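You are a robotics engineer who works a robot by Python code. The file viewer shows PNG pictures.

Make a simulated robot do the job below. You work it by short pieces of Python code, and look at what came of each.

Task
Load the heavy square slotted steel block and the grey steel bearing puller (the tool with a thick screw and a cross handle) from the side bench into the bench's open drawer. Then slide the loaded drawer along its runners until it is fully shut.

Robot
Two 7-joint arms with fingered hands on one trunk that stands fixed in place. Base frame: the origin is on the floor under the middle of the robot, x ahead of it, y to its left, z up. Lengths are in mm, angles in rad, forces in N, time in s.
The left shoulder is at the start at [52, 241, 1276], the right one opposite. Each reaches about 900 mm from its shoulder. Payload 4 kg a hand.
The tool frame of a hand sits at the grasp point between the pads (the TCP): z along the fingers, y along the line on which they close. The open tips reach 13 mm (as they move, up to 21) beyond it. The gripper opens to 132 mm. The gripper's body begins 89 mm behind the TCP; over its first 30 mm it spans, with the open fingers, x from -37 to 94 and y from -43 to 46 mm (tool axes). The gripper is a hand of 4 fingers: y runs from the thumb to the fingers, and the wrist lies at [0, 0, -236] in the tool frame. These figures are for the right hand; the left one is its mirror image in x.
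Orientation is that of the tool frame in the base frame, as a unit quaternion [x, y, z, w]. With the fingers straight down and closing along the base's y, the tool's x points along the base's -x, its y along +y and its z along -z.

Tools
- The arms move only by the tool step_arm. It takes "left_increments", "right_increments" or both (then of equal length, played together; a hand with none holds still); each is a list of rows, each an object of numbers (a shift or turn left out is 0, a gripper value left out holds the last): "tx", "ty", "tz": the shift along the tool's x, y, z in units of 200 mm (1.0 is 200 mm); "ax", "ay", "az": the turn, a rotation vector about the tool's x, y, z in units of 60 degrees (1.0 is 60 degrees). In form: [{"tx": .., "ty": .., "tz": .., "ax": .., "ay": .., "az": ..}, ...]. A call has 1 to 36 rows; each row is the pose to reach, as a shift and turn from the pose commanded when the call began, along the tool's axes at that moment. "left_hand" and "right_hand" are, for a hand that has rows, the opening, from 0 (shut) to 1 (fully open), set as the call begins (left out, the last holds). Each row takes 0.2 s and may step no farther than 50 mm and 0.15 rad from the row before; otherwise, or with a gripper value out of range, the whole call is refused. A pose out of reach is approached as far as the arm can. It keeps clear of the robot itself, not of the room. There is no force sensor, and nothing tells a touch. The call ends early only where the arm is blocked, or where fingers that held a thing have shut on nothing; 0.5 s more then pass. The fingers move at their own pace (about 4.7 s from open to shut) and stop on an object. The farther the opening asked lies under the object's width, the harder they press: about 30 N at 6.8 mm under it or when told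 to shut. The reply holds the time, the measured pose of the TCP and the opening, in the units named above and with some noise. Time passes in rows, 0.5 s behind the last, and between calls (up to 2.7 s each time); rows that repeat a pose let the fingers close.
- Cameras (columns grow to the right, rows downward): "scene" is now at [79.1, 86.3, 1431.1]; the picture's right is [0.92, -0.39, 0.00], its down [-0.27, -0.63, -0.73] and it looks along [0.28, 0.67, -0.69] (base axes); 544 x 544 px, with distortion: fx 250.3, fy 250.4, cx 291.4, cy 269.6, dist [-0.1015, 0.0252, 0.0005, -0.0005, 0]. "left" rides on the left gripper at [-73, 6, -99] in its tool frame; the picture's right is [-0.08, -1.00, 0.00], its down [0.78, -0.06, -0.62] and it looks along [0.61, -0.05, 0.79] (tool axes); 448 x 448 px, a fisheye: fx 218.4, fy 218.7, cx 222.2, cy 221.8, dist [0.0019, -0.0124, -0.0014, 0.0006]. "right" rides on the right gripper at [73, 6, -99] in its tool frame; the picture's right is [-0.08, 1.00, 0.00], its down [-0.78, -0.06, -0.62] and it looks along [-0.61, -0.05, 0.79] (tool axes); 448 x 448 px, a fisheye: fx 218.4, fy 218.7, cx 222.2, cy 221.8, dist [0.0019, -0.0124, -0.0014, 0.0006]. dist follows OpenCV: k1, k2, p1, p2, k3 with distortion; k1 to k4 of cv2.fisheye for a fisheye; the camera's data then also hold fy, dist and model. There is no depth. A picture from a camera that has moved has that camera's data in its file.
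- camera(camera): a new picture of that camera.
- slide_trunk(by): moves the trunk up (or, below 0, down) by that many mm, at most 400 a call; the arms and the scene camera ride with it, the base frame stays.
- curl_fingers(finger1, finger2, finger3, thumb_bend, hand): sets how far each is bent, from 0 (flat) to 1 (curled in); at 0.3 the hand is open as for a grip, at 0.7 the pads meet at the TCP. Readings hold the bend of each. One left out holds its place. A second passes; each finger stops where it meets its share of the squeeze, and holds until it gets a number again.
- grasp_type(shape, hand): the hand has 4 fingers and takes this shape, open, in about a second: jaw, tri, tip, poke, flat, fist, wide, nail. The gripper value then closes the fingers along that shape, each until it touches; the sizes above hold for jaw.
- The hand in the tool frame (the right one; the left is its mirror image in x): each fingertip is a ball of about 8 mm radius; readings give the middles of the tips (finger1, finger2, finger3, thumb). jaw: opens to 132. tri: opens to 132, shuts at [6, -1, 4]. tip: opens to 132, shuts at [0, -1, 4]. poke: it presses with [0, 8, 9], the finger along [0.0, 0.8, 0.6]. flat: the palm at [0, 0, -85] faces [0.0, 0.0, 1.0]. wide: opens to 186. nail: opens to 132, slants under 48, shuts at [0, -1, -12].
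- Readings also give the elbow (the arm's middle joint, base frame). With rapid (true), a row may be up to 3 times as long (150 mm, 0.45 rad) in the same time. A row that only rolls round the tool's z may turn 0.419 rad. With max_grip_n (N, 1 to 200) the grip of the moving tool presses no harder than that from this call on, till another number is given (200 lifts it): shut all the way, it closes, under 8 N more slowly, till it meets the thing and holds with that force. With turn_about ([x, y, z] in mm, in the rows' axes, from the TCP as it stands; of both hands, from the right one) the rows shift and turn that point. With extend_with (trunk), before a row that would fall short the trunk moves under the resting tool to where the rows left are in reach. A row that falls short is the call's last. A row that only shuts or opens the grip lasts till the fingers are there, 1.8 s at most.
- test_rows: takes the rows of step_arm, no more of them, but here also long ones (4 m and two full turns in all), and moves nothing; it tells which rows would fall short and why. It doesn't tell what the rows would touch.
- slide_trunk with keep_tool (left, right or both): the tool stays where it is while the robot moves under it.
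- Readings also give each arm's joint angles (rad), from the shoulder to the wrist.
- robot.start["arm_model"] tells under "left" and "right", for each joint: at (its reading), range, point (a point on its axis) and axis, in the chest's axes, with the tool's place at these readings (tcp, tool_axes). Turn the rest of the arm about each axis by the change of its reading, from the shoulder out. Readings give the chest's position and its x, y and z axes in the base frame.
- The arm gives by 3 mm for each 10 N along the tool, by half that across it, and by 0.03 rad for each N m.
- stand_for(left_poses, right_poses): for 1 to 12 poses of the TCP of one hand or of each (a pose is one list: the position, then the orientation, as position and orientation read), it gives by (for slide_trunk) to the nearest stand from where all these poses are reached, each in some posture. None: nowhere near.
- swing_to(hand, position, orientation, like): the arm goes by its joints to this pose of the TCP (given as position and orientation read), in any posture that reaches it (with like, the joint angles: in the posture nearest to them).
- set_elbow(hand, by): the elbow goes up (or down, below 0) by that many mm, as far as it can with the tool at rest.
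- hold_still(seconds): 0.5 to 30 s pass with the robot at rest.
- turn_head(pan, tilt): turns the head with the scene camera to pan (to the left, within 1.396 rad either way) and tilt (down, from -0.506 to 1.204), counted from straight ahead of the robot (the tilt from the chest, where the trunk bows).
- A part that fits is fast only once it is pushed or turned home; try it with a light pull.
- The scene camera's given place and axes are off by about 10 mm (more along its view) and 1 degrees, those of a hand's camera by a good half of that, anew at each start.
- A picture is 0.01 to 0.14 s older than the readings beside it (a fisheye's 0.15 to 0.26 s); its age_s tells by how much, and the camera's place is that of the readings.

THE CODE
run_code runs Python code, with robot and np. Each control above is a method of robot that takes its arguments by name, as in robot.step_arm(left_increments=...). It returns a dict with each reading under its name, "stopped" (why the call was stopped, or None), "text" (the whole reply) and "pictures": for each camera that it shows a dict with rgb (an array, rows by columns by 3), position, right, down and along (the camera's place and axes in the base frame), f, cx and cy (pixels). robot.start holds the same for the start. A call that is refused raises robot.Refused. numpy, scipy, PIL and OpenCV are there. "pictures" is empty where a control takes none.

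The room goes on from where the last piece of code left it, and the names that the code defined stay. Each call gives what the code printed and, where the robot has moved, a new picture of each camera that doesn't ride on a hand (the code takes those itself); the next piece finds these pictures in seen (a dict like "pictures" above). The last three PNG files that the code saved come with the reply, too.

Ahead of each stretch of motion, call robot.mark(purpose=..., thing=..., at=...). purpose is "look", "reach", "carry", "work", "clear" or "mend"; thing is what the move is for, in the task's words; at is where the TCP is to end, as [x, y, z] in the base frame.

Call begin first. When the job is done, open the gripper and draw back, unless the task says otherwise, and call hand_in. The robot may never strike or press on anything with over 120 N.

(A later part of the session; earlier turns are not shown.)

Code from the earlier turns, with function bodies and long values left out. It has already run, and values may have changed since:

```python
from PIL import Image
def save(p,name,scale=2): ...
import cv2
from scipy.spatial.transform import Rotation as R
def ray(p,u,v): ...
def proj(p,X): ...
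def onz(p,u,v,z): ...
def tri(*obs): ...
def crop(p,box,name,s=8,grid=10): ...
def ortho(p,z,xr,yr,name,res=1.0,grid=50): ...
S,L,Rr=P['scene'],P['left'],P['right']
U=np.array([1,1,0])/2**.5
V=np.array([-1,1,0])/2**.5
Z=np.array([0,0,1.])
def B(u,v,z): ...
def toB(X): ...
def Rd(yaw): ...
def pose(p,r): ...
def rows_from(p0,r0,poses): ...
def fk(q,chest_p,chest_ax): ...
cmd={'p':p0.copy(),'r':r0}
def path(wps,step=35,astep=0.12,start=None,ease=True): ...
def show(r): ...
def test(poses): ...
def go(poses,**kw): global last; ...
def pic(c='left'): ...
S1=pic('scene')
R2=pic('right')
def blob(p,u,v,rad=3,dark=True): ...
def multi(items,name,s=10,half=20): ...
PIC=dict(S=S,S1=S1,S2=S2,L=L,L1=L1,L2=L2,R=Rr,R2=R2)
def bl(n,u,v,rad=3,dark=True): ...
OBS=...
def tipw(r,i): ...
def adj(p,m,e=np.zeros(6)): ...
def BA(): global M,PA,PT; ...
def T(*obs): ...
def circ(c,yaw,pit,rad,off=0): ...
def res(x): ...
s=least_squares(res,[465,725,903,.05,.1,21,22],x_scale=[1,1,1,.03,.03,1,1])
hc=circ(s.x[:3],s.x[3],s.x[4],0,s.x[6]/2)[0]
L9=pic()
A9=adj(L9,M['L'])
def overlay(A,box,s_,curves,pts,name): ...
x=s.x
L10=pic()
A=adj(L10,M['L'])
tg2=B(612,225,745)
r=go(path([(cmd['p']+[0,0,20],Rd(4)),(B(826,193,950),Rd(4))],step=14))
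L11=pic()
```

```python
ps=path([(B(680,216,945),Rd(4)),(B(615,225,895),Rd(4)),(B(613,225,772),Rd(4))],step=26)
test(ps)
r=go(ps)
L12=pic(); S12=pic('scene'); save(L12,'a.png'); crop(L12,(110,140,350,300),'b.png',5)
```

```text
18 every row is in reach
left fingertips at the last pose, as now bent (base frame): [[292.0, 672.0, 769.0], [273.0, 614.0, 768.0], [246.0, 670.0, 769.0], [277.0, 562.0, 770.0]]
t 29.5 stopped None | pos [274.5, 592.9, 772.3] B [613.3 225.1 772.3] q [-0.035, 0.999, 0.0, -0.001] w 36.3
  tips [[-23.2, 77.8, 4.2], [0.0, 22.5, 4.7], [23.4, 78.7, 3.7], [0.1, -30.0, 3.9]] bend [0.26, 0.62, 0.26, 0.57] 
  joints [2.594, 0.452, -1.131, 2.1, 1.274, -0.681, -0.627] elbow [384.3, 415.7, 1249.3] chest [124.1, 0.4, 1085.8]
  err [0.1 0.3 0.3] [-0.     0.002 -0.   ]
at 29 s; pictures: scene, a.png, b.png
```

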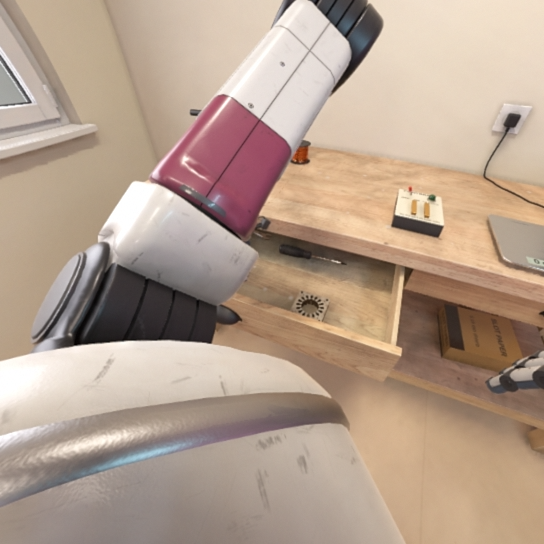

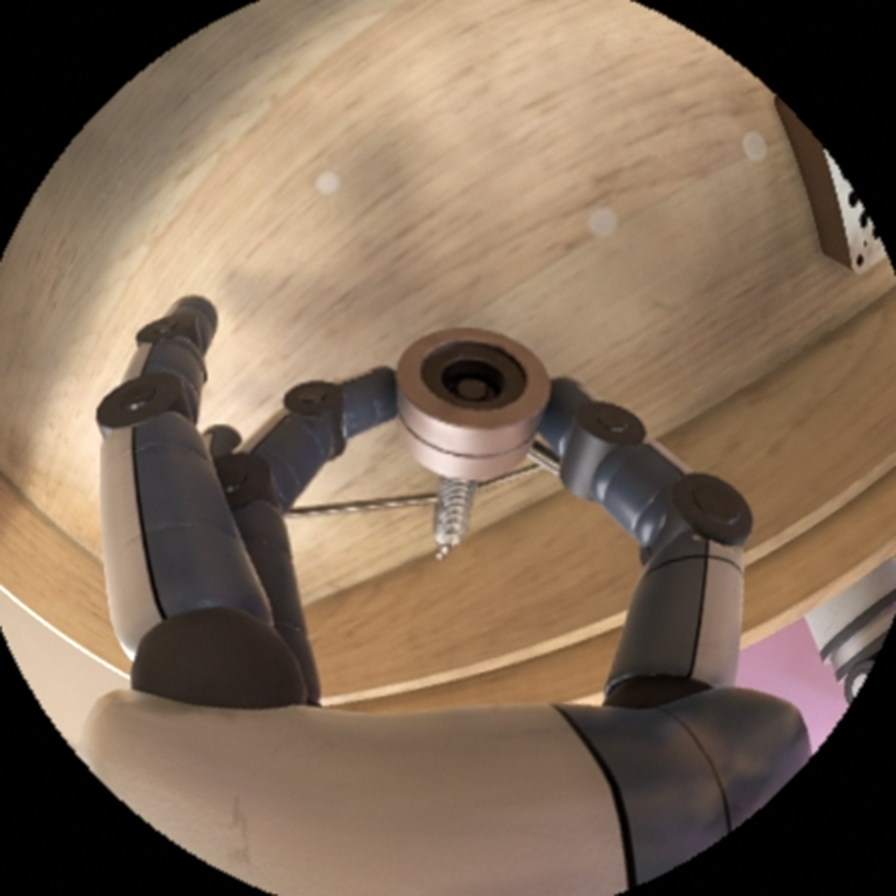

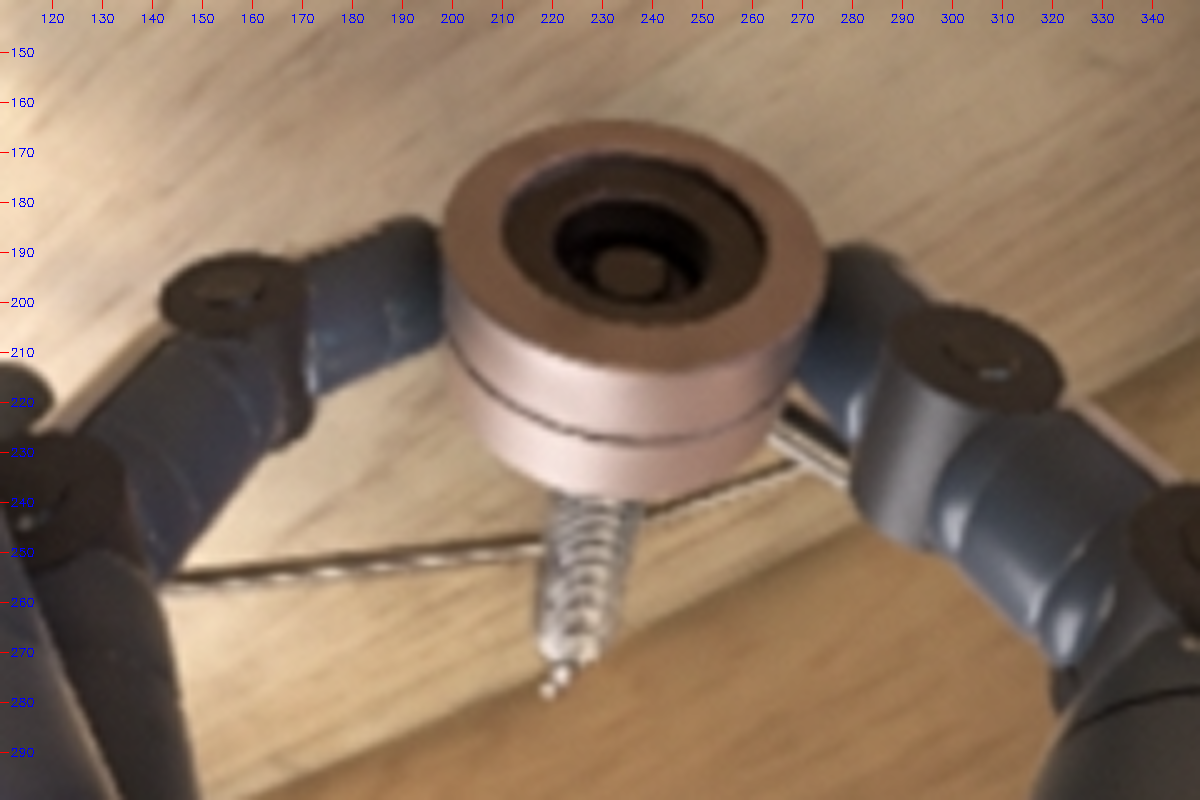

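```python
r=go([(B(613,225,z),Rd(4)) for z in (762,753,747.5,744.3)])
L13=pic()
robot.mark(purpose='clear',thing='grey steel bearing puller',at=B(600,225,870).round().tolist())
r=go([(cmd['p'],cmd['r'])],left_hand=0.5)
L14=pic(); save(L13,'a.png'); save(L14,'b.png')
```

```text
t 30.6 stopped None | pos [274.3, 592.3, 746.4] B [612.8 224.9 746.4] q [-0.033, 0.999, 0.002, -0.002] w 36.3
  tips [[-23.2, 77.8, 4.2], [0.0, 22.5, 4.7], [23.4, 78.7, 3.7], [0.1, -30.0, 3.9]] bend [0.26, 0.62, 0.26, 0.57] 
  joints [2.573, 0.513, -1.065, 2.079, 1.328, -0.614, -0.672] elbow [378.0, 435.3, 1236.4] chest [123.8, 0.2, 1086.0]
  err [-0.1 -0.3  2.1] [-0.004  0.004  0.004]
t 32.0 stopped None | pos [274.0, 592.3, 746.2] B [612.6 225.1 746.2] q [-0.035, 0.999, 0.0, -0.001] w 65.3
  tips [[-22.5, 100.7, -10.7], [-0.7, 41.2, 4.2], [23.0, 101.8, -11.2], [-0.4, -42.8, 2.9]] bend [0.03, 0.5, 0.02, 0.5] 
  joints [2.573, 0.513, -1.066, 2.077, 1.325, -0.618, -0.668] elbow [381.0, 432.3, 1237.1] chest [123.9, 0.3, 1085.9]
  err [-0.4 -0.3  1.9] [-0.     0.002 -0.   ]
at 32 s; pictures: scene, a.png, b.png
```

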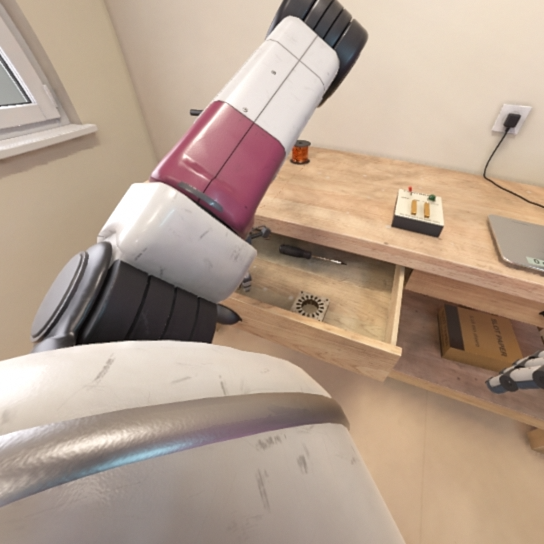

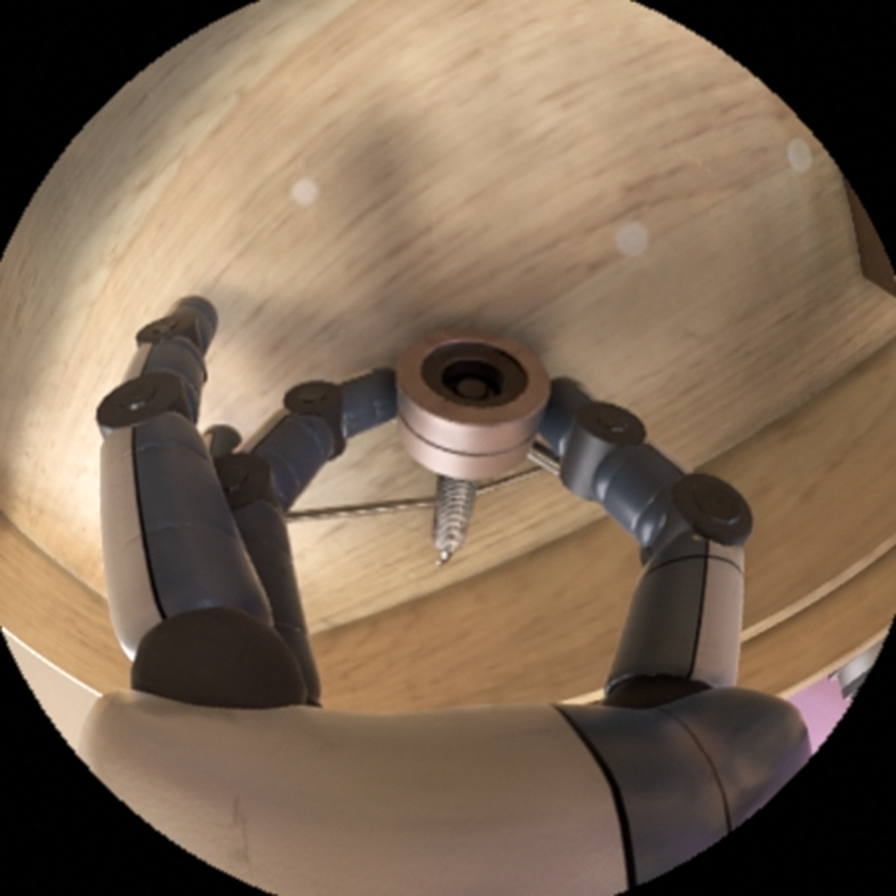

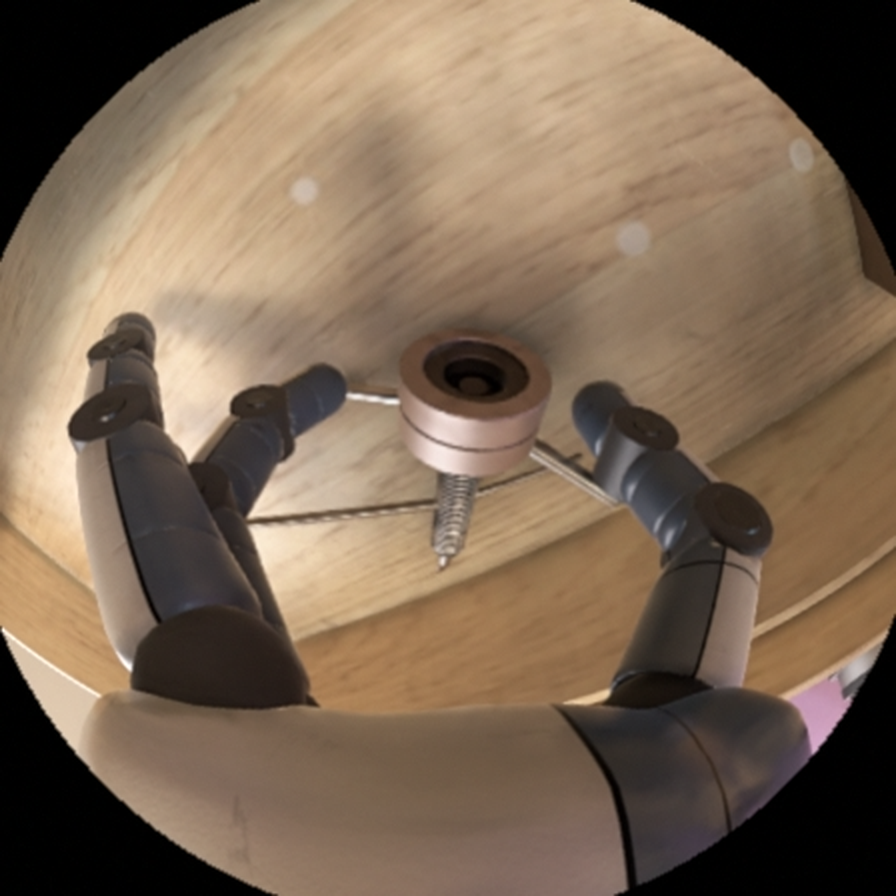

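```python
S14=pic('scene'); PIC['S14']=S14
crop(S14,(385,245,544,345),'a.png',7)
crop(R2,(160,230,350,380),'b.png',6)
multi([(S1,525,340),(S1,420,312),(Rr,263,256),(S14,228,315),(L,224,175),(Rr,205,295)],'c.png',s=8,half=25)
```

```text
at 32 s; pictures: a.png, b.png, c.png
```

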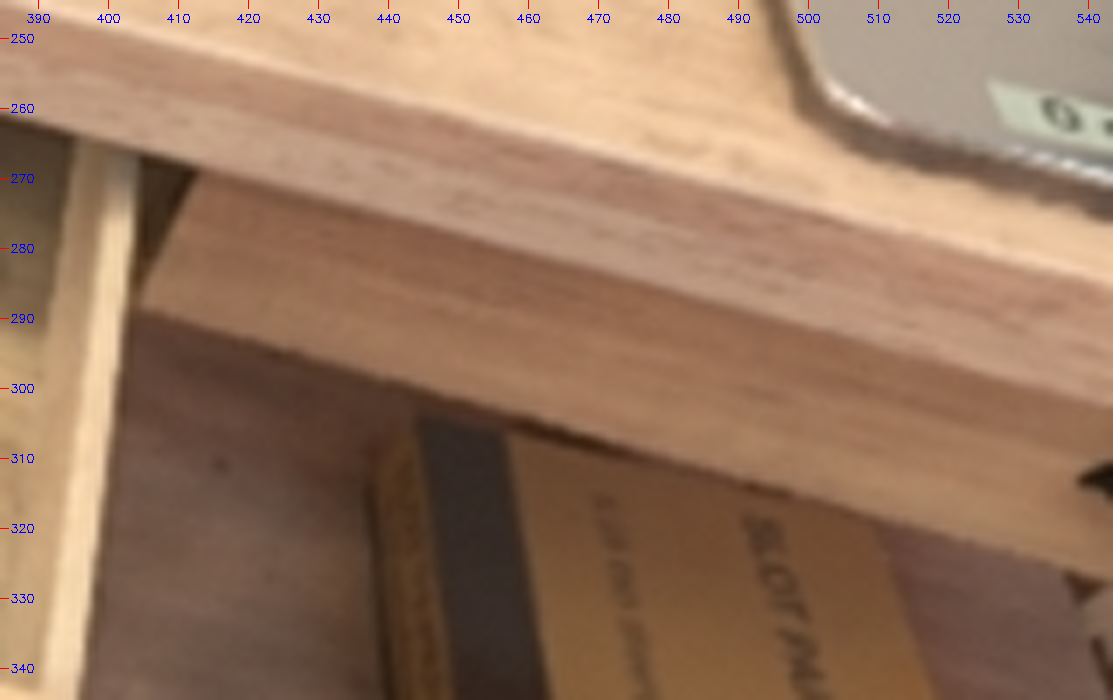

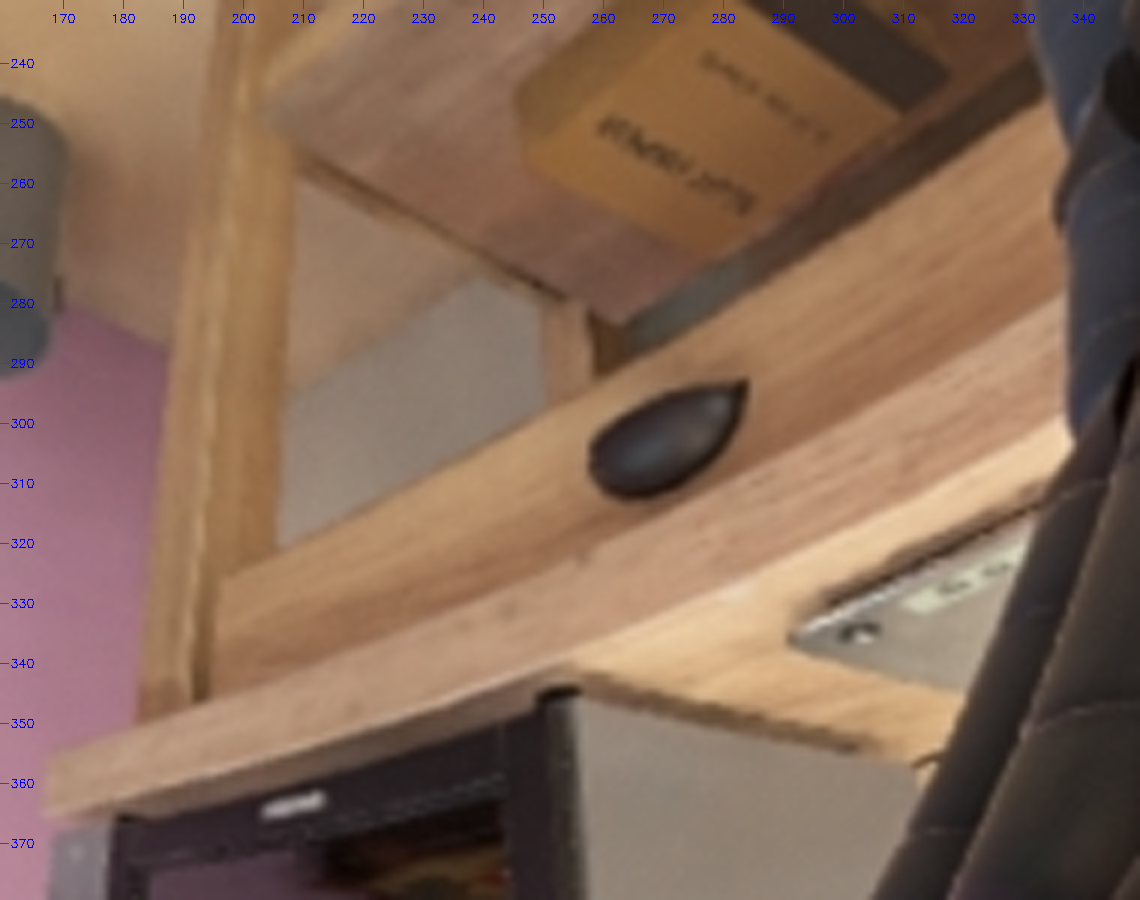

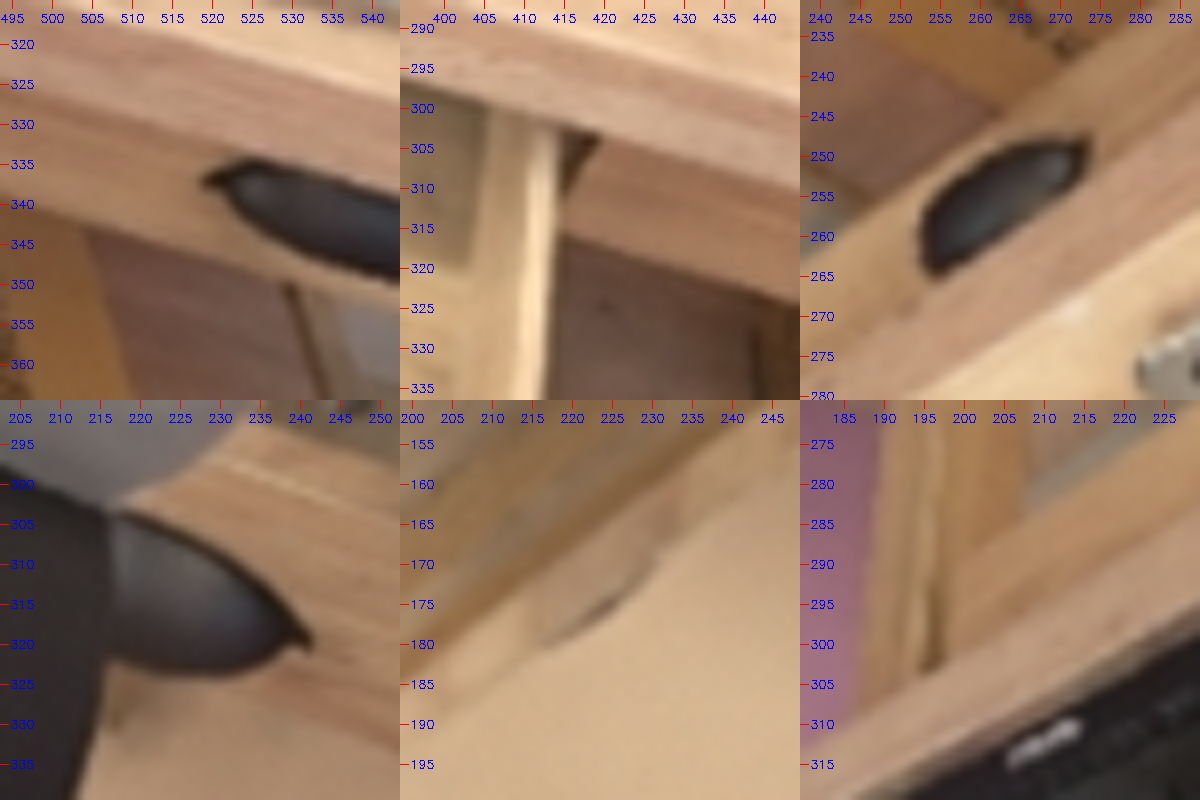

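```python
OBS['npull']=[('S1',518.5,337.3),('S14',538.5,313.3),('R',273.7,247.6),('R2',284,292.6)]
OBS['knot'].append(bl('S14',385.5,242.5)); 
BA()
def onu(p,a,b,u):
    o,d=ray(p,a,b); return toB(o+d*(u-o@U)/(d@U))
A=PA['S14']
print('pull tip',onu(A,241.7,320.7,485),'pull top',onu(A,217,303.3,485),'pull nose',toB(onz(A,222,323.7,755)))
print('neighbor bottom',[toB(onz(A,a,b,711)) for a,b in [(404.5,288),(440,299),(500,316)]],[toB(onz(PA['R2'],a,b,711)) for a,b in [(196,326),(250,298),(320,255.5)]])
print('top underside',onu(A,400,264.5,731),onu(A,400,250,731))
print('left end',toB(onz(PA['L2'],23.5,261.5,822)),toB(onz(PA['L8'],184.5,324.5,822)))
```

```text
cost 55.75521279312623 150
S [-0.0055  0.0039 -0.0046] [ 0.1 -9.8  0.4]
L [-0.0063 -0.005   0.0011] [-4.1  6.  -1. ]
R [-0.0063  0.0069 -0.0043] [-0.5  2.7 16.6]
hA [571.5 679.2 900.4] [884.4  76.2 900.4] sd [1.2 1.4 1.4] [0.1, 0.3, 0.1, 0.3, 0.2, 0.2]
hB [620.2 630.5 900.4] [884.4   7.3 900.4] sd [1.2 1.4 1.4] [0.1, 0.2, 0.1, 0.1, 0.3, 0.2, 0.1, 0.2]
hC [571.4 582.1 900.5] [815.7   7.5 900.5] sd [1.2 1.4 1.4] [0.2, 0.0, 0.2, 0.2, 0.2, 0.1]
hD [523.  630.5 900.5] [815.7  76.  900.5] sd [1.2 1.3 1.4] [0.1, 0.1, 0.2, 0.4, 0.3, 0.2, 0.2]
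s1 [702.  647.7 878.5] [954.4 -38.4 878.5] sd [1.3 1.5 1.6] [0.1, 0.1, 0.0]
s2 [652.3 493.7 878.4] [ 810.3 -112.1  878.4] sd [1.3 1.7 1.6] [0.6, 0.4, 0.3, 1.3]
knot [601.1 437.9 878.4] [ 734.7 -115.4  878.4] sd [1.6 1.7 1.6] [0.3, 0.3, 0.4, 3.1]
cb [659.8 487.6 878.8] [ 811.3 -121.8  878.8] sd [1.3 1.6 1.6] [0.5, 0.4, 0.5, 0.2, 0.3]
ct [658.6 488.1 915.9] [ 810.8 -120.5  915.9] sd [1.3 1.7 1.7] [0.1, 0.5, 0.1, 0.2]
red [763.6 555.6 937.3] [ 932.9 -147.1  937.3] sd [1.6 1.7 1.9] [0.2, 0.1, 0.0]
f1 [380.  493.2 719.2] [617.4  80.  719.2] sd [1.4 1.5 1.8] [0.2, 0.8, 0.4, 0.2, 0.2]
f2 [325.3 549.1 719.3] [618.3 158.3 719.3] sd [1.5 1.6 1.8] [0.1, 0.2, 0.1, 0.1, 0.0]
dc [477.1 209.5 822.3] [ 485.5 -189.2  822.3] sd [1.8 1.7 1.9] [0.2, 0.2, 0.1, 0.1, 0.2, 0.4, 0.1]
dci [488.8 222.3 820.7] [ 502.8 -188.5  820.7] sd [1.8 1.8 2. ] [0.5, 0.2, 0.4, 0.3, 0.1]
db [475.7 207.9 709. ] [ 483.3 -189.4  709. ] sd [2.2 2.2 4. ] [0.1, 0.0, 0.1]
dwall [485.  242.2 796.1] [ 514.2 -171.7  796.1] sd [1.8 1.9 2.1] [0.0, 0.2, 0.3, 0.2]
hT [397.3 807.3 911.7] [851.8 289.9 911.7] sd [1.8 1.6 2.3] [1.2, 0.3, 0.3, 0.3]
pinR [435.  676.4 917.3] [785.9 170.7 917.3] sd [1.5 1.3 1.8] [0.4, 0.6, 0.3]
pinL [438.8 771.  879.3] [855.5 234.9 879.3] sd [1.7 1.4 2.1] [0.2, 0.5, 0.8, 0.4]
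npull [935.9 165.6 754.9] [ 778.9 -544.6  754.9] sd [8.1 2.9 6.5] [0.3, 0.3, 0.1, 0.2]
pull tip [485.  146.7 755.5] pull top [485.  206.5 790.7] pull nose [460.3 184.8 755. ]
neighbor bottom [array([ 785.4, -211.3,  711. ]), array([ 780.3, -311.9,  711. ]), array([ 778.6, -474.2,  711. ])] [array([ 775.5, -976. ,  711. ]), array([ 774.2, -671.9,  711. ]), array([ 777.2, -403.7,  711. ])]
top underside [ 731.  -165.9  833. ] [ 731.  -153.6  874.9]
left end [500.8 586.6 822. ] [500.4 589.6 822. ]
at 32 s; pictures: none, as the robot has not moved
```

```python
cmd['p']=cmd['p']+np.array([-0.2,-0.2,1.9])
def Rp(th,yaw=-45): return R.from_rotvec(-V*np.radians(th))*Rd(yaw)
print(Rp(60).as_matrix().T@np.stack([U,V,Z],1))
for v in (305,340):
    ps=path([(B(612,225,800),Rd(4)),(B(590,240,865),Rp(0,-5)),(B(500,v-10,875),Rp(12,-30)),(B(410,v,850),Rp(25,-45)),(B(410,v,755),Rp(40)),(B(750,v,745),Rp(65))],step=40,ease=False)
    test(ps)
```

```text
[[-4.26642159e-17  1.00000000e+00  5.55111512e-17]
 [ 5.00000000e-01 -5.38497875e-17  8.66025404e-01]
 [ 8.66025404e-01  8.23803206e-17 -5.00000000e-01]]
21 left hand would fall short: row 9, 10, 11, 12, 13, 14, 15, 16, 17 (row 9: joint 4 at its end (1 is at the shoulder); short by 32.0 mm and 0.087 rad; another posture of the arm reaches the last pose; with extend_with the robot looks for a place from which the rows are in reach)
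left fingertips at the last pose, as now bent (base frame): [[354.0, 753.0, 841.0], [330.0, 761.0, 780.0], [322.0, 786.0, 842.0], [304.0, 735.0, 704.0]]
21 every row is in reach
left fingertips at the last pose, as now bent (base frame): [[330.0, 778.0, 841.0], [306.0, 786.0, 780.0], [297.0, 811.0, 842.0], [279.0, 760.0, 704.0]]
at 32 s; pictures: scene
```

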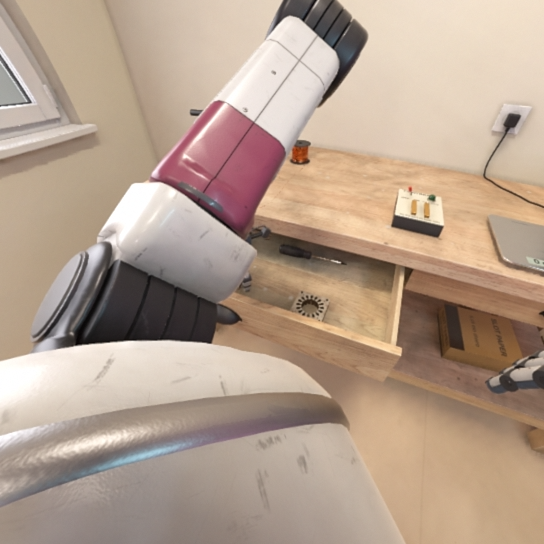

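```python
robot.mark(purpose='clear',thing='grey steel bearing puller',at=B(585,248,870).round().tolist())
r=go(path([(B(612,225,795),Rd(4)),(B(585,248,870),Rp(0,-6))],step=28))
L15=pic()
robot.mark(purpose='reach',thing='drawer',at=B(440,338,752).round().tolist())
r=robot.grasp_type(shape='fist',hand='left'); show(r)
L16=pic(); S16=pic('scene'); save(L15,'a.png'); save(L16,'b.png')
```

```text
t 33.9 stopped None | pos [240.3, 588.2, 871.5] B [585.8 246.  871.5] q [0.052, 0.999, 0.002, 0.002] w 65.3
  tips [[-22.7, 102.1, -11.5], [-0.7, 41.2, 4.2], [23.7, 103.4, -12.8], [-0.4, -42.8, 2.9]] bend [0.01, 0.5, 0.0, 0.5] 
  joints [2.684, 0.298, -1.419, 2.178, 1.1, -0.895, -0.784] elbow [377.0, 368.4, 1294.5] chest [121.1, -0.2, 1087.5]
  err [ 2.  -0.8  1.5] [-0.004 -0.004 -0.001]
t 35.5 stopped None | pos [240.6, 588.4, 871.2] B [586.2 245.9 871.2] q [0.052, 0.999, 0.002, 0.002] w 0.0
  tips [[-23.8, -39.3, -98.3], [0.0, -2.6, 7.6], [22.6, -39.6, -102.0], [0.3, -11.1, -0.6]] bend [1.0, 0.73, 1.0, 0.38] 
  joints [2.683, 0.298, -1.419, 2.176, 1.098, -0.895, -0.782] elbow [379.9, 369.9, 1293.7] chest [121.3, -0.1, 1087.3]
at 35 s; pictures: scene, a.png, b.png
```

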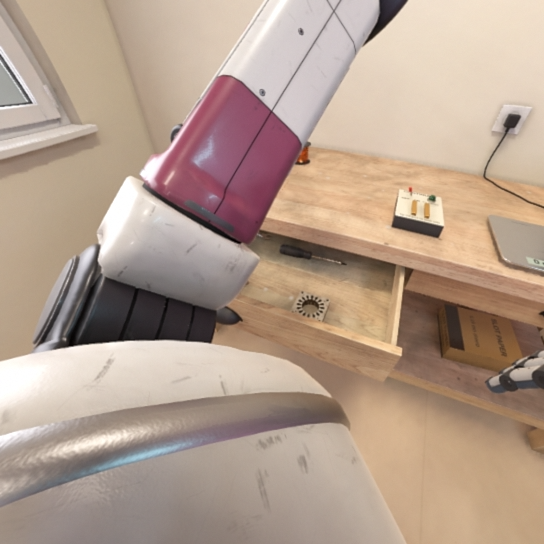

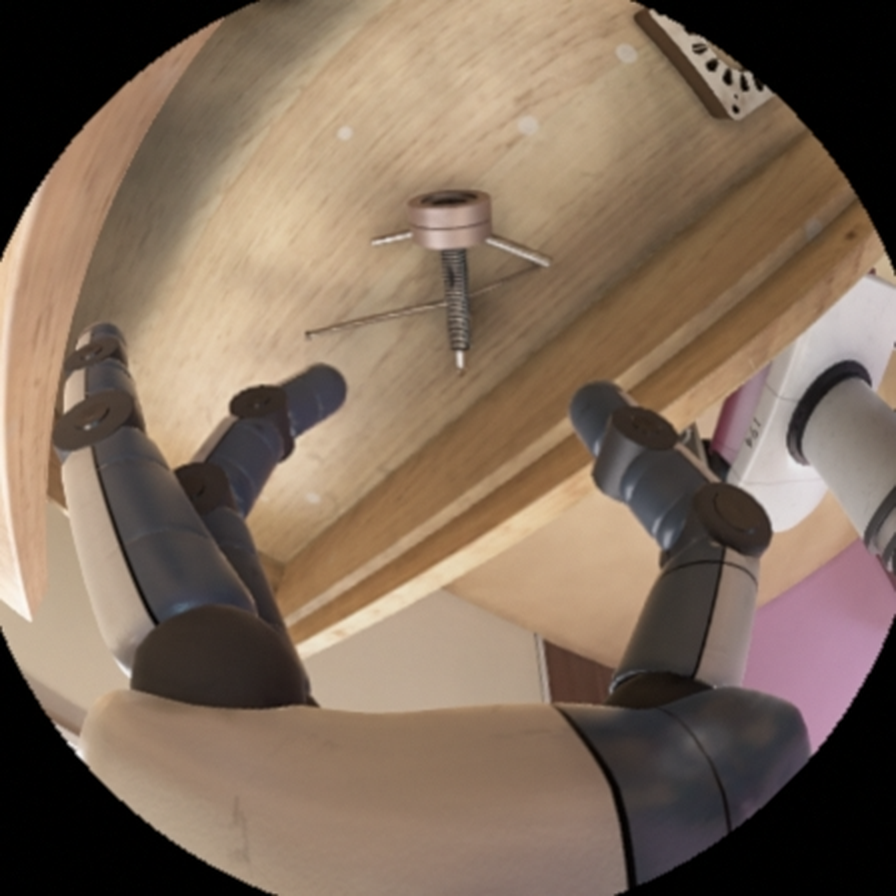

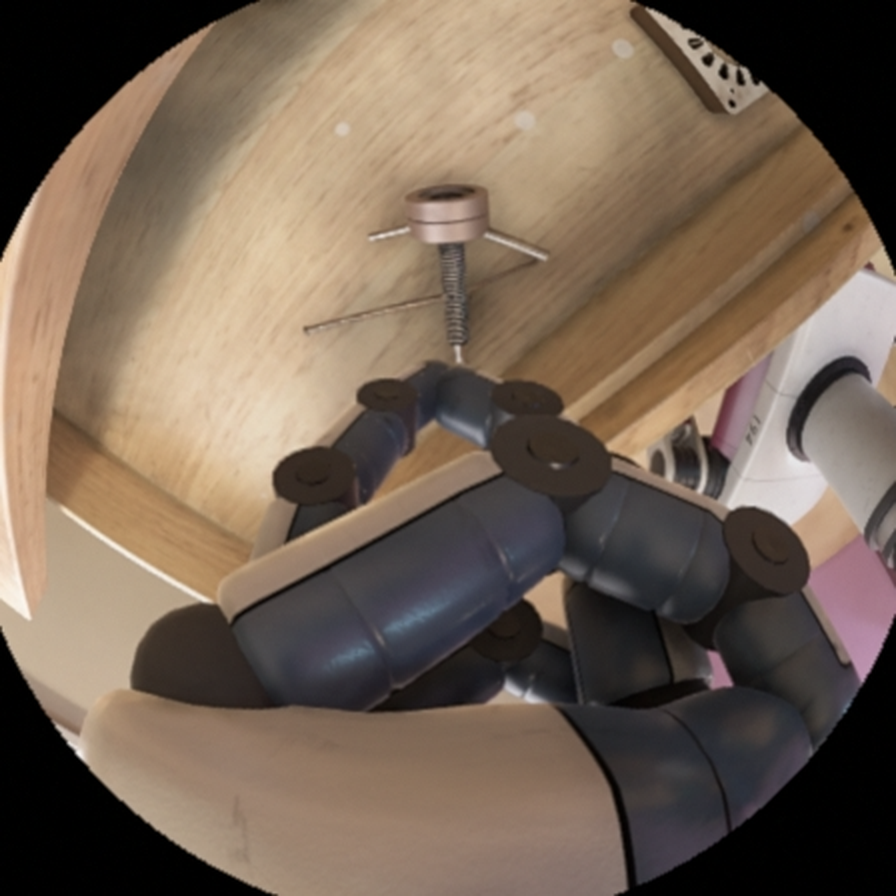

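```python
A=adj(L16,M['L']); rp=np.array(r['left_position']); rr=R.from_quat(r['left_orientation'])
def intool(A,rp,rr,a,b,x):
    o,d=ray(A,a,b); o=rr.inv().apply(o-rp); d=rr.inv().apply(d); return (o+d*(x-o[0])/d[0]).round(1)
for n,(a,b,xx) in dict(dip=(193,197.5,-10),pip=(157,237,-11),pipe=(137,237,-11),tip=(219,180.5,0),tdip=(262,199,-12),f1pip=(275,228,-34)).items(): print(n,intool(A,rp,rr,a,b,xx))
ps=path([(B(505,322,868),Rp(10,-28)),(B(440,340,845),Rp(22,-42)),(B(428,340,795),Rp(35)),(B(445,340,755),Rp(45))],step=32)
test(ps)
ps2=path([(B(600,335,752),Rp(58)),(B(765,335,750),Rp(65))],step=20,start=ps[-1],ease=False)
test(ps+ps2)
```

```text
dip [-10.   19.9 -13. ]
pip [-11.   30.5 -43.5]
pipe [-11.   38.4 -44.4]
tip [ 0.   7.1 25.4]
tdip [-12.  -13.8 -13.4]
f1pip [-34.   -5.9 -62.1]
13 every row is in reach
left fingertips at the last pose, as now bent (base frame): [[21.0, 469.0, 796.0], [77.0, 557.0, 747.0], [-13.0, 500.0, 798.0], [69.0, 550.0, 747.0]]
30 every row is in reach
left fingertips at the last pose, as now bent (base frame): [[245.0, 686.0, 755.0], [308.0, 781.0, 744.0], [211.0, 717.0, 756.0], [301.0, 775.0, 740.0]]
at 35 s; pictures: scene
```

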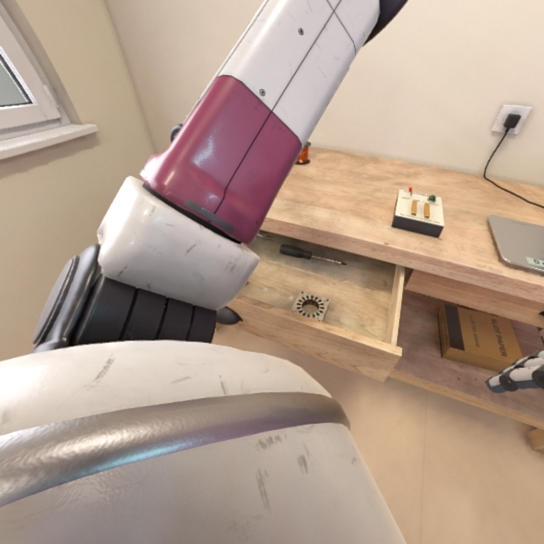

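```python
cmd['p']=cmd['p']+np.array([1.5,-0.6,1.2])
ps=path([(B(505,322,868),Rp(10,-28)),(B(445,340,845),Rp(22,-42)),(B(435,340,795),Rp(35)),(B(456,338,760),Rp(45))],step=32)
robot.mark(purpose='reach',thing='drawer',at=B(456,338,760).round().tolist())
r=go(ps)
L17=pic(); S17=pic('scene'); R17=pic('right'); save(L17,'a.png')
```

```text
t 38.6 stopped None | pos [82.1, 562.6, 757.5] B [455.9 339.8 757.5] q [0.355, 0.853, 0.355, 0.145] w 0.0
  tips [[-23.8, -39.3, -98.3], [0.5, -10.7, 0.9], [22.6, -39.6, -102.0], [-0.3, -19.9, -4.7]] bend [1.0, 0.78, 1.0, 0.6] 
  joints [2.321, 1.323, -1.286, 2.354, 2.117, -1.829, -3.014] elbow [195.8, 578.8, 1094.8] chest [121.6, -0.2, 1087.2]
  err [-1.3  1.2 -2.5] [-0.001  0.002  0.004]
at 39 s; pictures: scene, a.png
```

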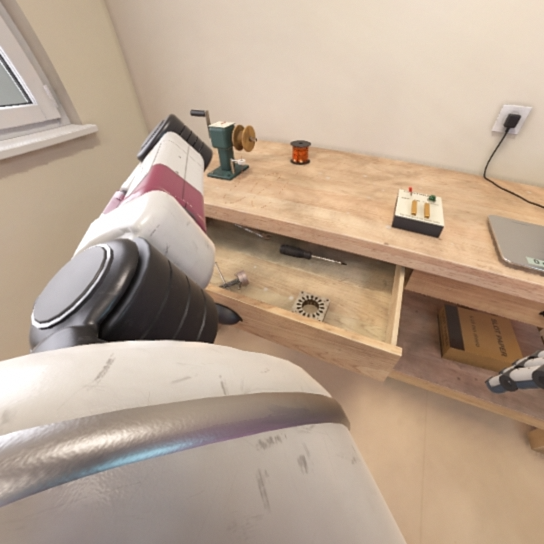

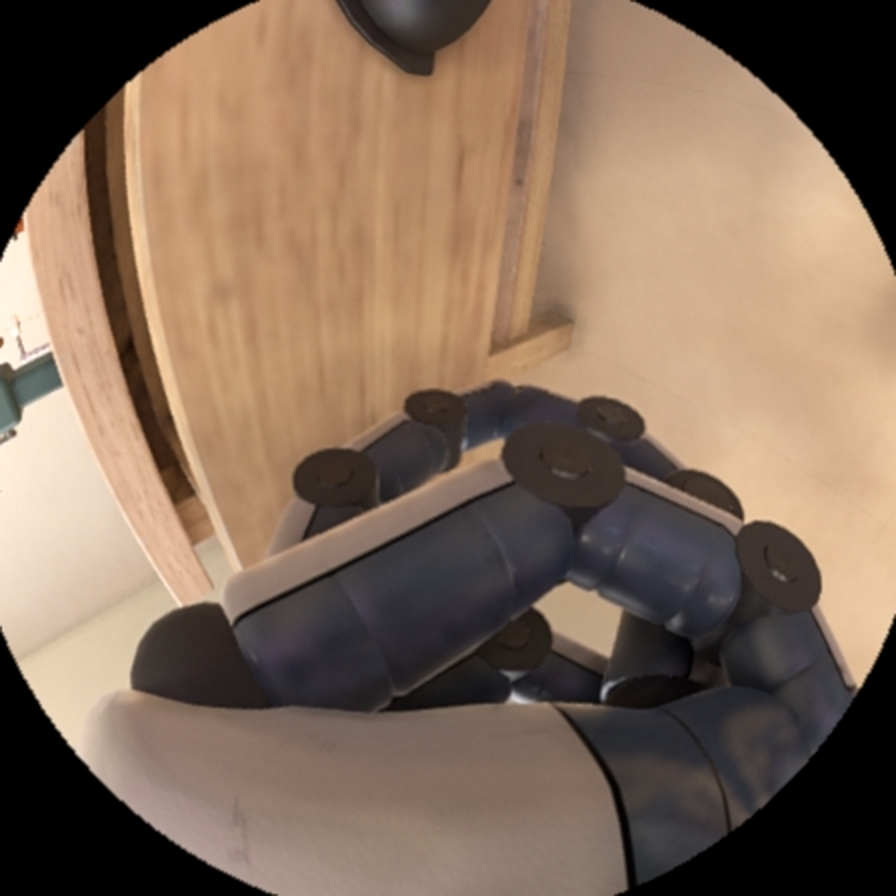

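```python
A=adj(L17,M['L']); rp=np.array(r['left_position']); rr=R.from_quat(r['left_orientation'])
for n,(a,b,xx) in dict(dip=(217,203,-10),pip=(167,238,-11),tdip=(305,208,-12)).items(): print(n,intool(A,rp,rr,a,b,xx))
print('pull tip L',onu(A,215.5,37,485))
AS=adj(S17,M['S']); print('corner',toB(onz(AS,401.3,355.3,822.3)))
cmd['p']=cmd['p']+np.array([-1.0,1.0,-2])
ps=path([(B(500,338,759),Rp(45)),(B(640,338,757),Rp(55)),(B(745,338,755),Rp(62))],step=19)
test(ps)
test(ps+path([(B(790,338,755),Rp(62))],start=ps[-1]))
crop(S17,(180,200,420,400),'a.png',5)
```

```text
dip [-10.    6.2 -15. ]
pip [-11.   24.8 -42.5]
tdip [-12.  -37.6 -16.7]
pull tip L [485.  248.7 747. ]
corner [ 486.  -190.   822.3]
20 every row is in reach
left fingertips at the last pose, as now bent (base frame): [[229.0, 674.0, 766.0], [285.0, 762.0, 745.0], [194.0, 705.0, 768.0], [278.0, 756.0, 740.0]]
22 every row is in reach
left fingertips at the last pose, as now bent (base frame): [[261.0, 706.0, 766.0], [316.0, 794.0, 745.0], [226.0, 737.0, 768.0], [310.0, 788.0, 740.0]]
at 39 s; pictures: scene, a.png
```

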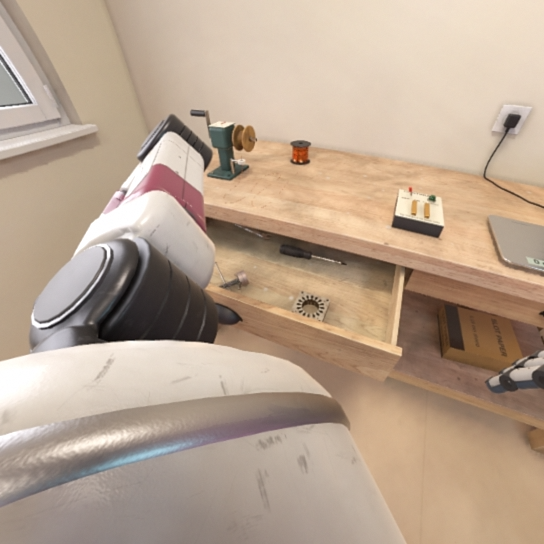

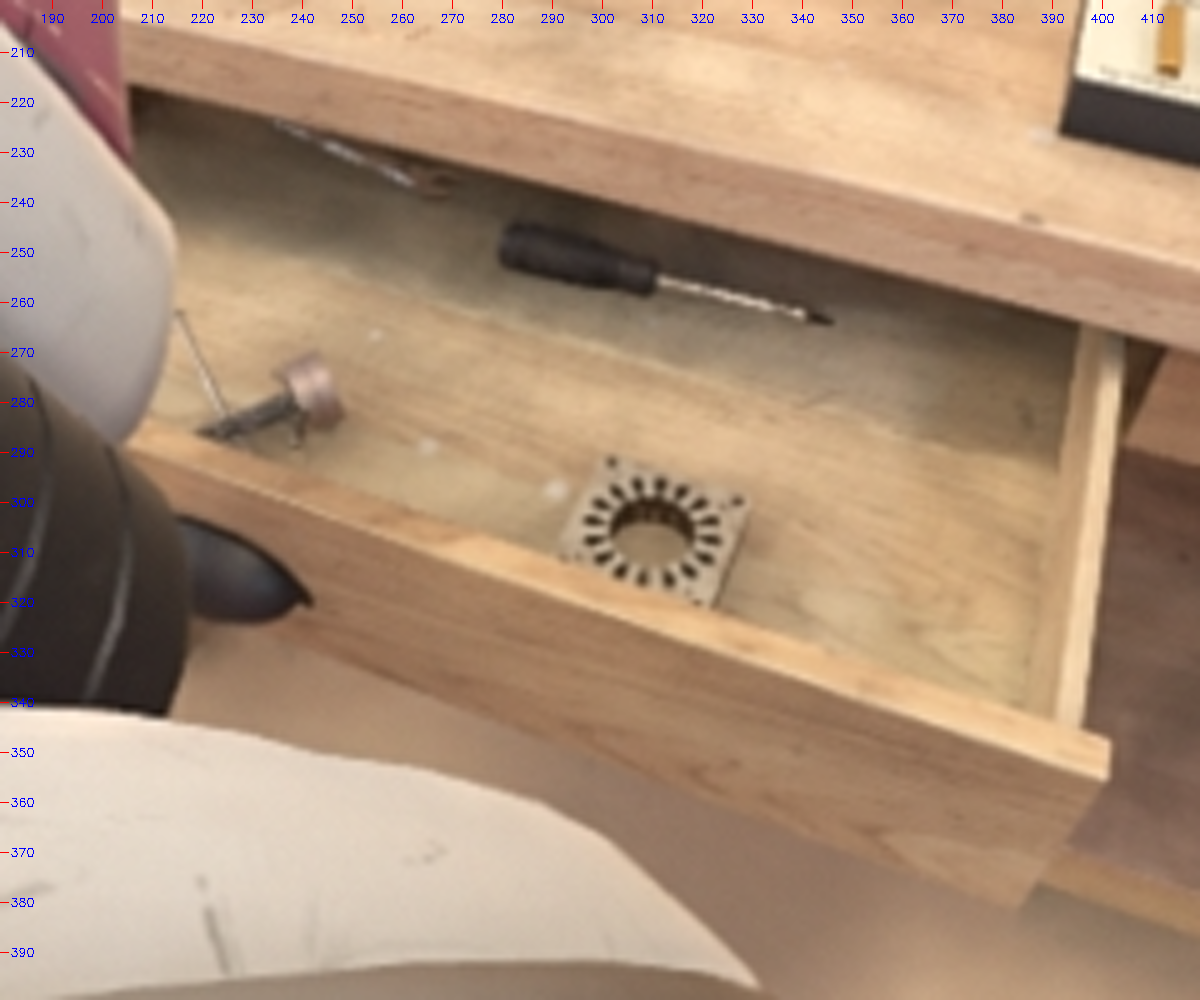

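```python
steps=[8,7,5,4,4,5,7,9,12,15,18,20,21,21,21,21,20,19,17,14,11,8,6,4]
us=456+np.cumsum(steps); print(us[-1])
def pp(u): return (B(u,338,np.interp(u,[456,485,720],[758,750,748])),Rp(np.interp(u,[456,500,720],[45,45,68])))
ps=[pp(u) for u in us]
t=robot.test_rows(left_increments=rows_from(cmd['p'],cmd['r'],ps+[pp(790)]))['text']; print(t)
if t.startswith('every row'):
    robot.mark(purpose='work',thing='drawer',at=B(777,338,748).round().tolist())
    r=go(ps)
    L18=pic(); S18=pic('scene'); save(L18,'a.png'); crop(S18,(200,190,480,340),'b.png',5)
```

```text
753
every row is in reach
left fingertips at the last pose, as now bent (base frame): [[260.0, 705.0, 748.0], [317.0, 795.0, 738.0], [226.0, 736.0, 749.0], [311.0, 789.0, 732.0]]
t 43.8 stopped None | pos [288.9, 767.9, 748.7] B [747.3 338.7 748.7] q [0.315, 0.768, 0.515, 0.214] w 0.0
  tips [[-23.8, -39.3, -98.3], [0.0, -13.6, -1.1], [22.6, -39.6, -102.0], [0.8, -22.2, -4.7]] bend [1.0, 0.79, 1.0, 0.44] 
  joints [2.539, 1.155, -0.963, 1.855, 2.517, -1.422, -2.822] elbow [245.9, 562.4, 1132.9] chest [122.1, -1.1, 1086.7]
  err [-4.5 -3.6  0.7] [ 0.004  0.002 -0.005]
at 44 s; pictures: scene, a.png, b.png
```

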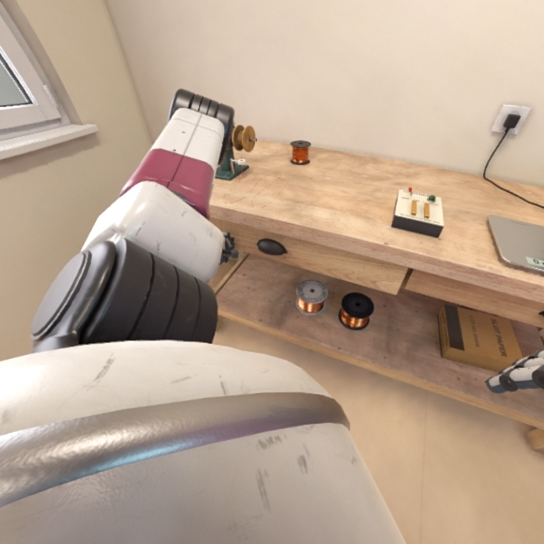

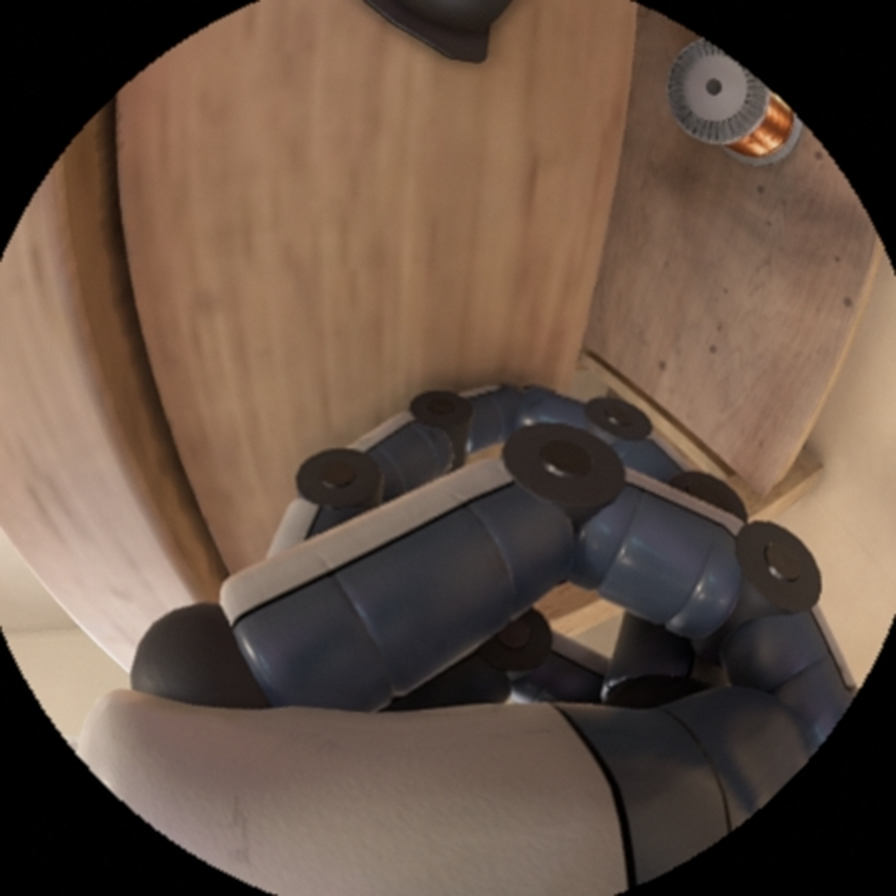

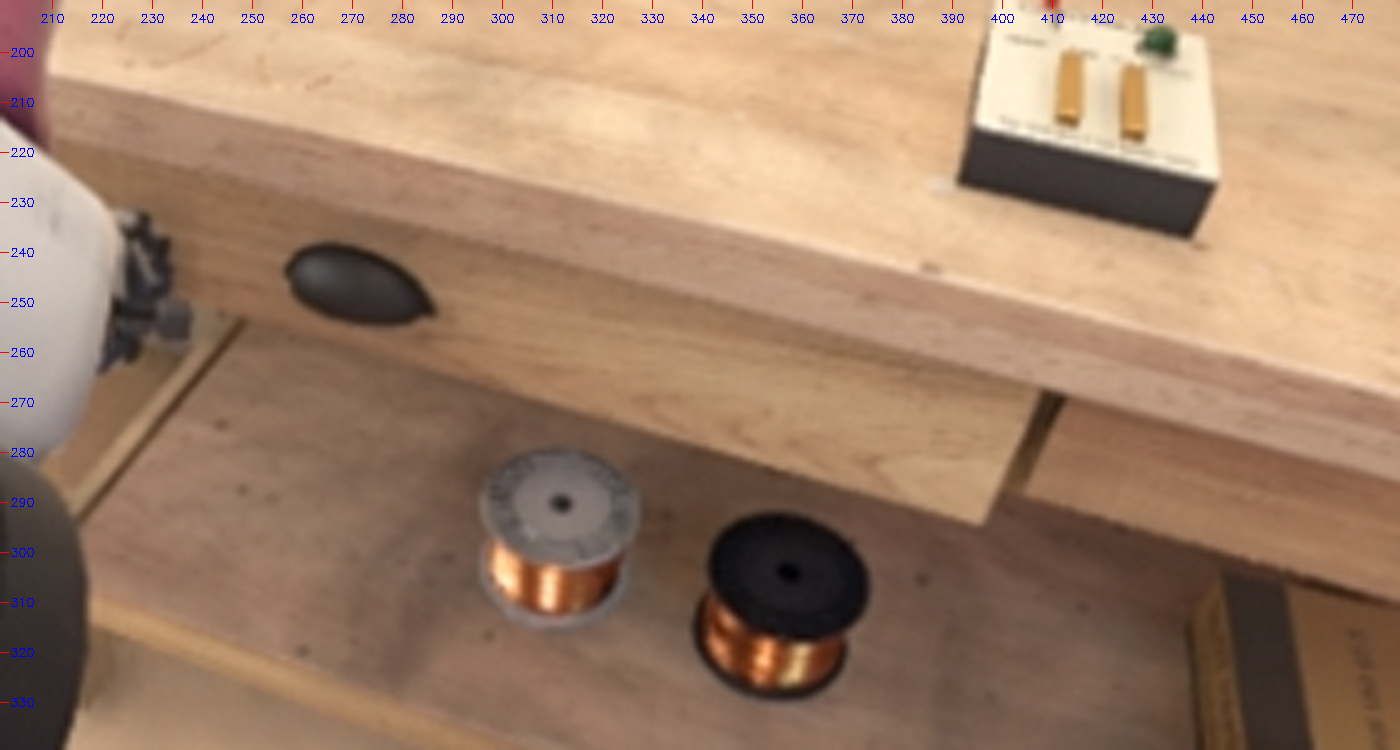

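```python
def avgpic(c,n=6):
    ps_=[pic(c) for i in range(n)]; p=dict(ps_[0]); p['rgb']=np.mean([q['rgb'] for q in ps_],0).astype('u1')
    for k in ('position','right','down','along'): p[k]=np.mean([q[k] for q in ps_],0)
    return p
def orthoB(p,z,ur,vr,name,res=0.4,grid=20):
    vs=np.arange(vr[1],vr[0],-res); us=np.arange(ur[1],ur[0],-res); VV,UU=np.meshgrid(vs,us)
    uv=proj(p,np.outer(UU.ravel(),U)+np.outer(VV.ravel(),V)+Z*z)
    im=cv2.remap(p['rgb'],uv[:,0].reshape(UU.shape).astype('f4'),uv[:,1].reshape(UU.shape).astype('f4'),cv2.INTER_CUBIC)
    for u in range(ur[0],ur[1],grid):
        Y=int((ur[1]-u)/res); cv2.putText(im,str(u),(0,Y+4),0,.4,(0,0,255),1)
        for v in range(vr[0],vr[1],grid): cv2.drawMarker(im,(int((vr[1]-v)/res),Y),(255,0,0),cv2.MARKER_CROSS,5,1)
    Image.fromarray(im).save(name)
AS=adj(avgpic('scene'),M['S'])
orthoB(AS,711,(680,860),(-440,40),'a.png')
print(toB(onz(AS,396,294.5,711)),toB(onz(AS,404.5,288,711)),toB(onz(AS,287,252.5,755.5)))
```

```text
[ 745.7 -188.3  711. ] [ 781.1 -209.7  711. ] [747.6 145.9 755.5]
at 44 s; pictures: a.png
```

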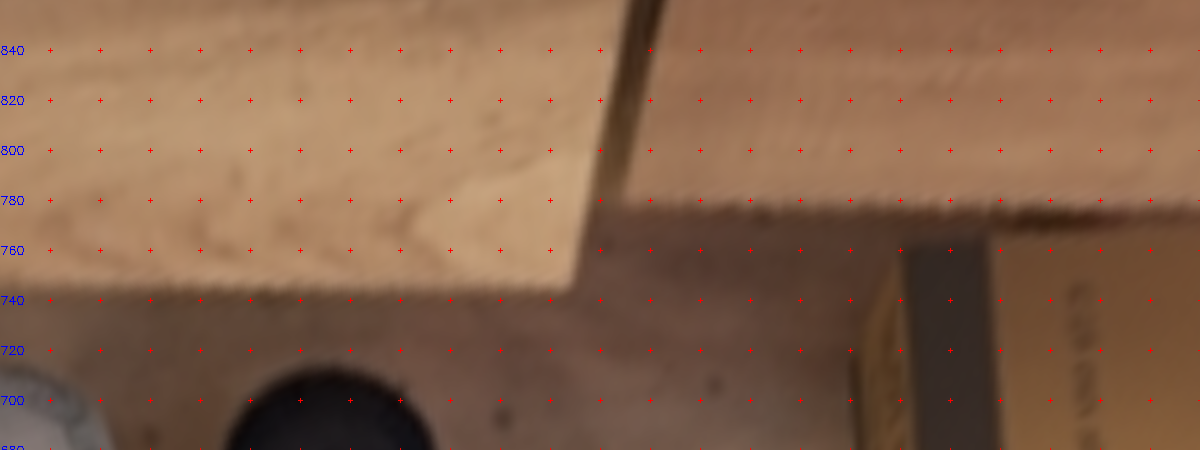

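```python
us=753+np.cumsum([4,6,7,7,5,4,2.5,1.5])
r=go([pp(u) for u in us])
AS=adj(avgpic('scene'),M['S']); L19=pic()
orthoB(AS,711,(680,860),(-440,40),'a.png'); save(L19,'b.png')
```

```text
t 45.5 stopped None | pos [313.7, 793.4, 747.9] B [782.8 339.2 747.9] q [0.316, 0.769, 0.514, 0.213] w 0.0
  tips [[-23.8, -39.3, -98.3], [0.6, -14.4, -1.6], [22.6, -39.6, -102.0], [0.2, -22.2, -3.9]] bend [1.0, 0.79, 1.0, 0.44] 
  joints [2.538, 1.14, -0.92, 1.768, 2.531, -1.318, -2.794] elbow [252.9, 564.7, 1133.1] chest [121.9, -1.2, 1086.7]
  err [-5.9 -4.2 -0.1] [ 0.007  0.002 -0.004]
at 45 s; pictures: scene, a.png, b.png
```

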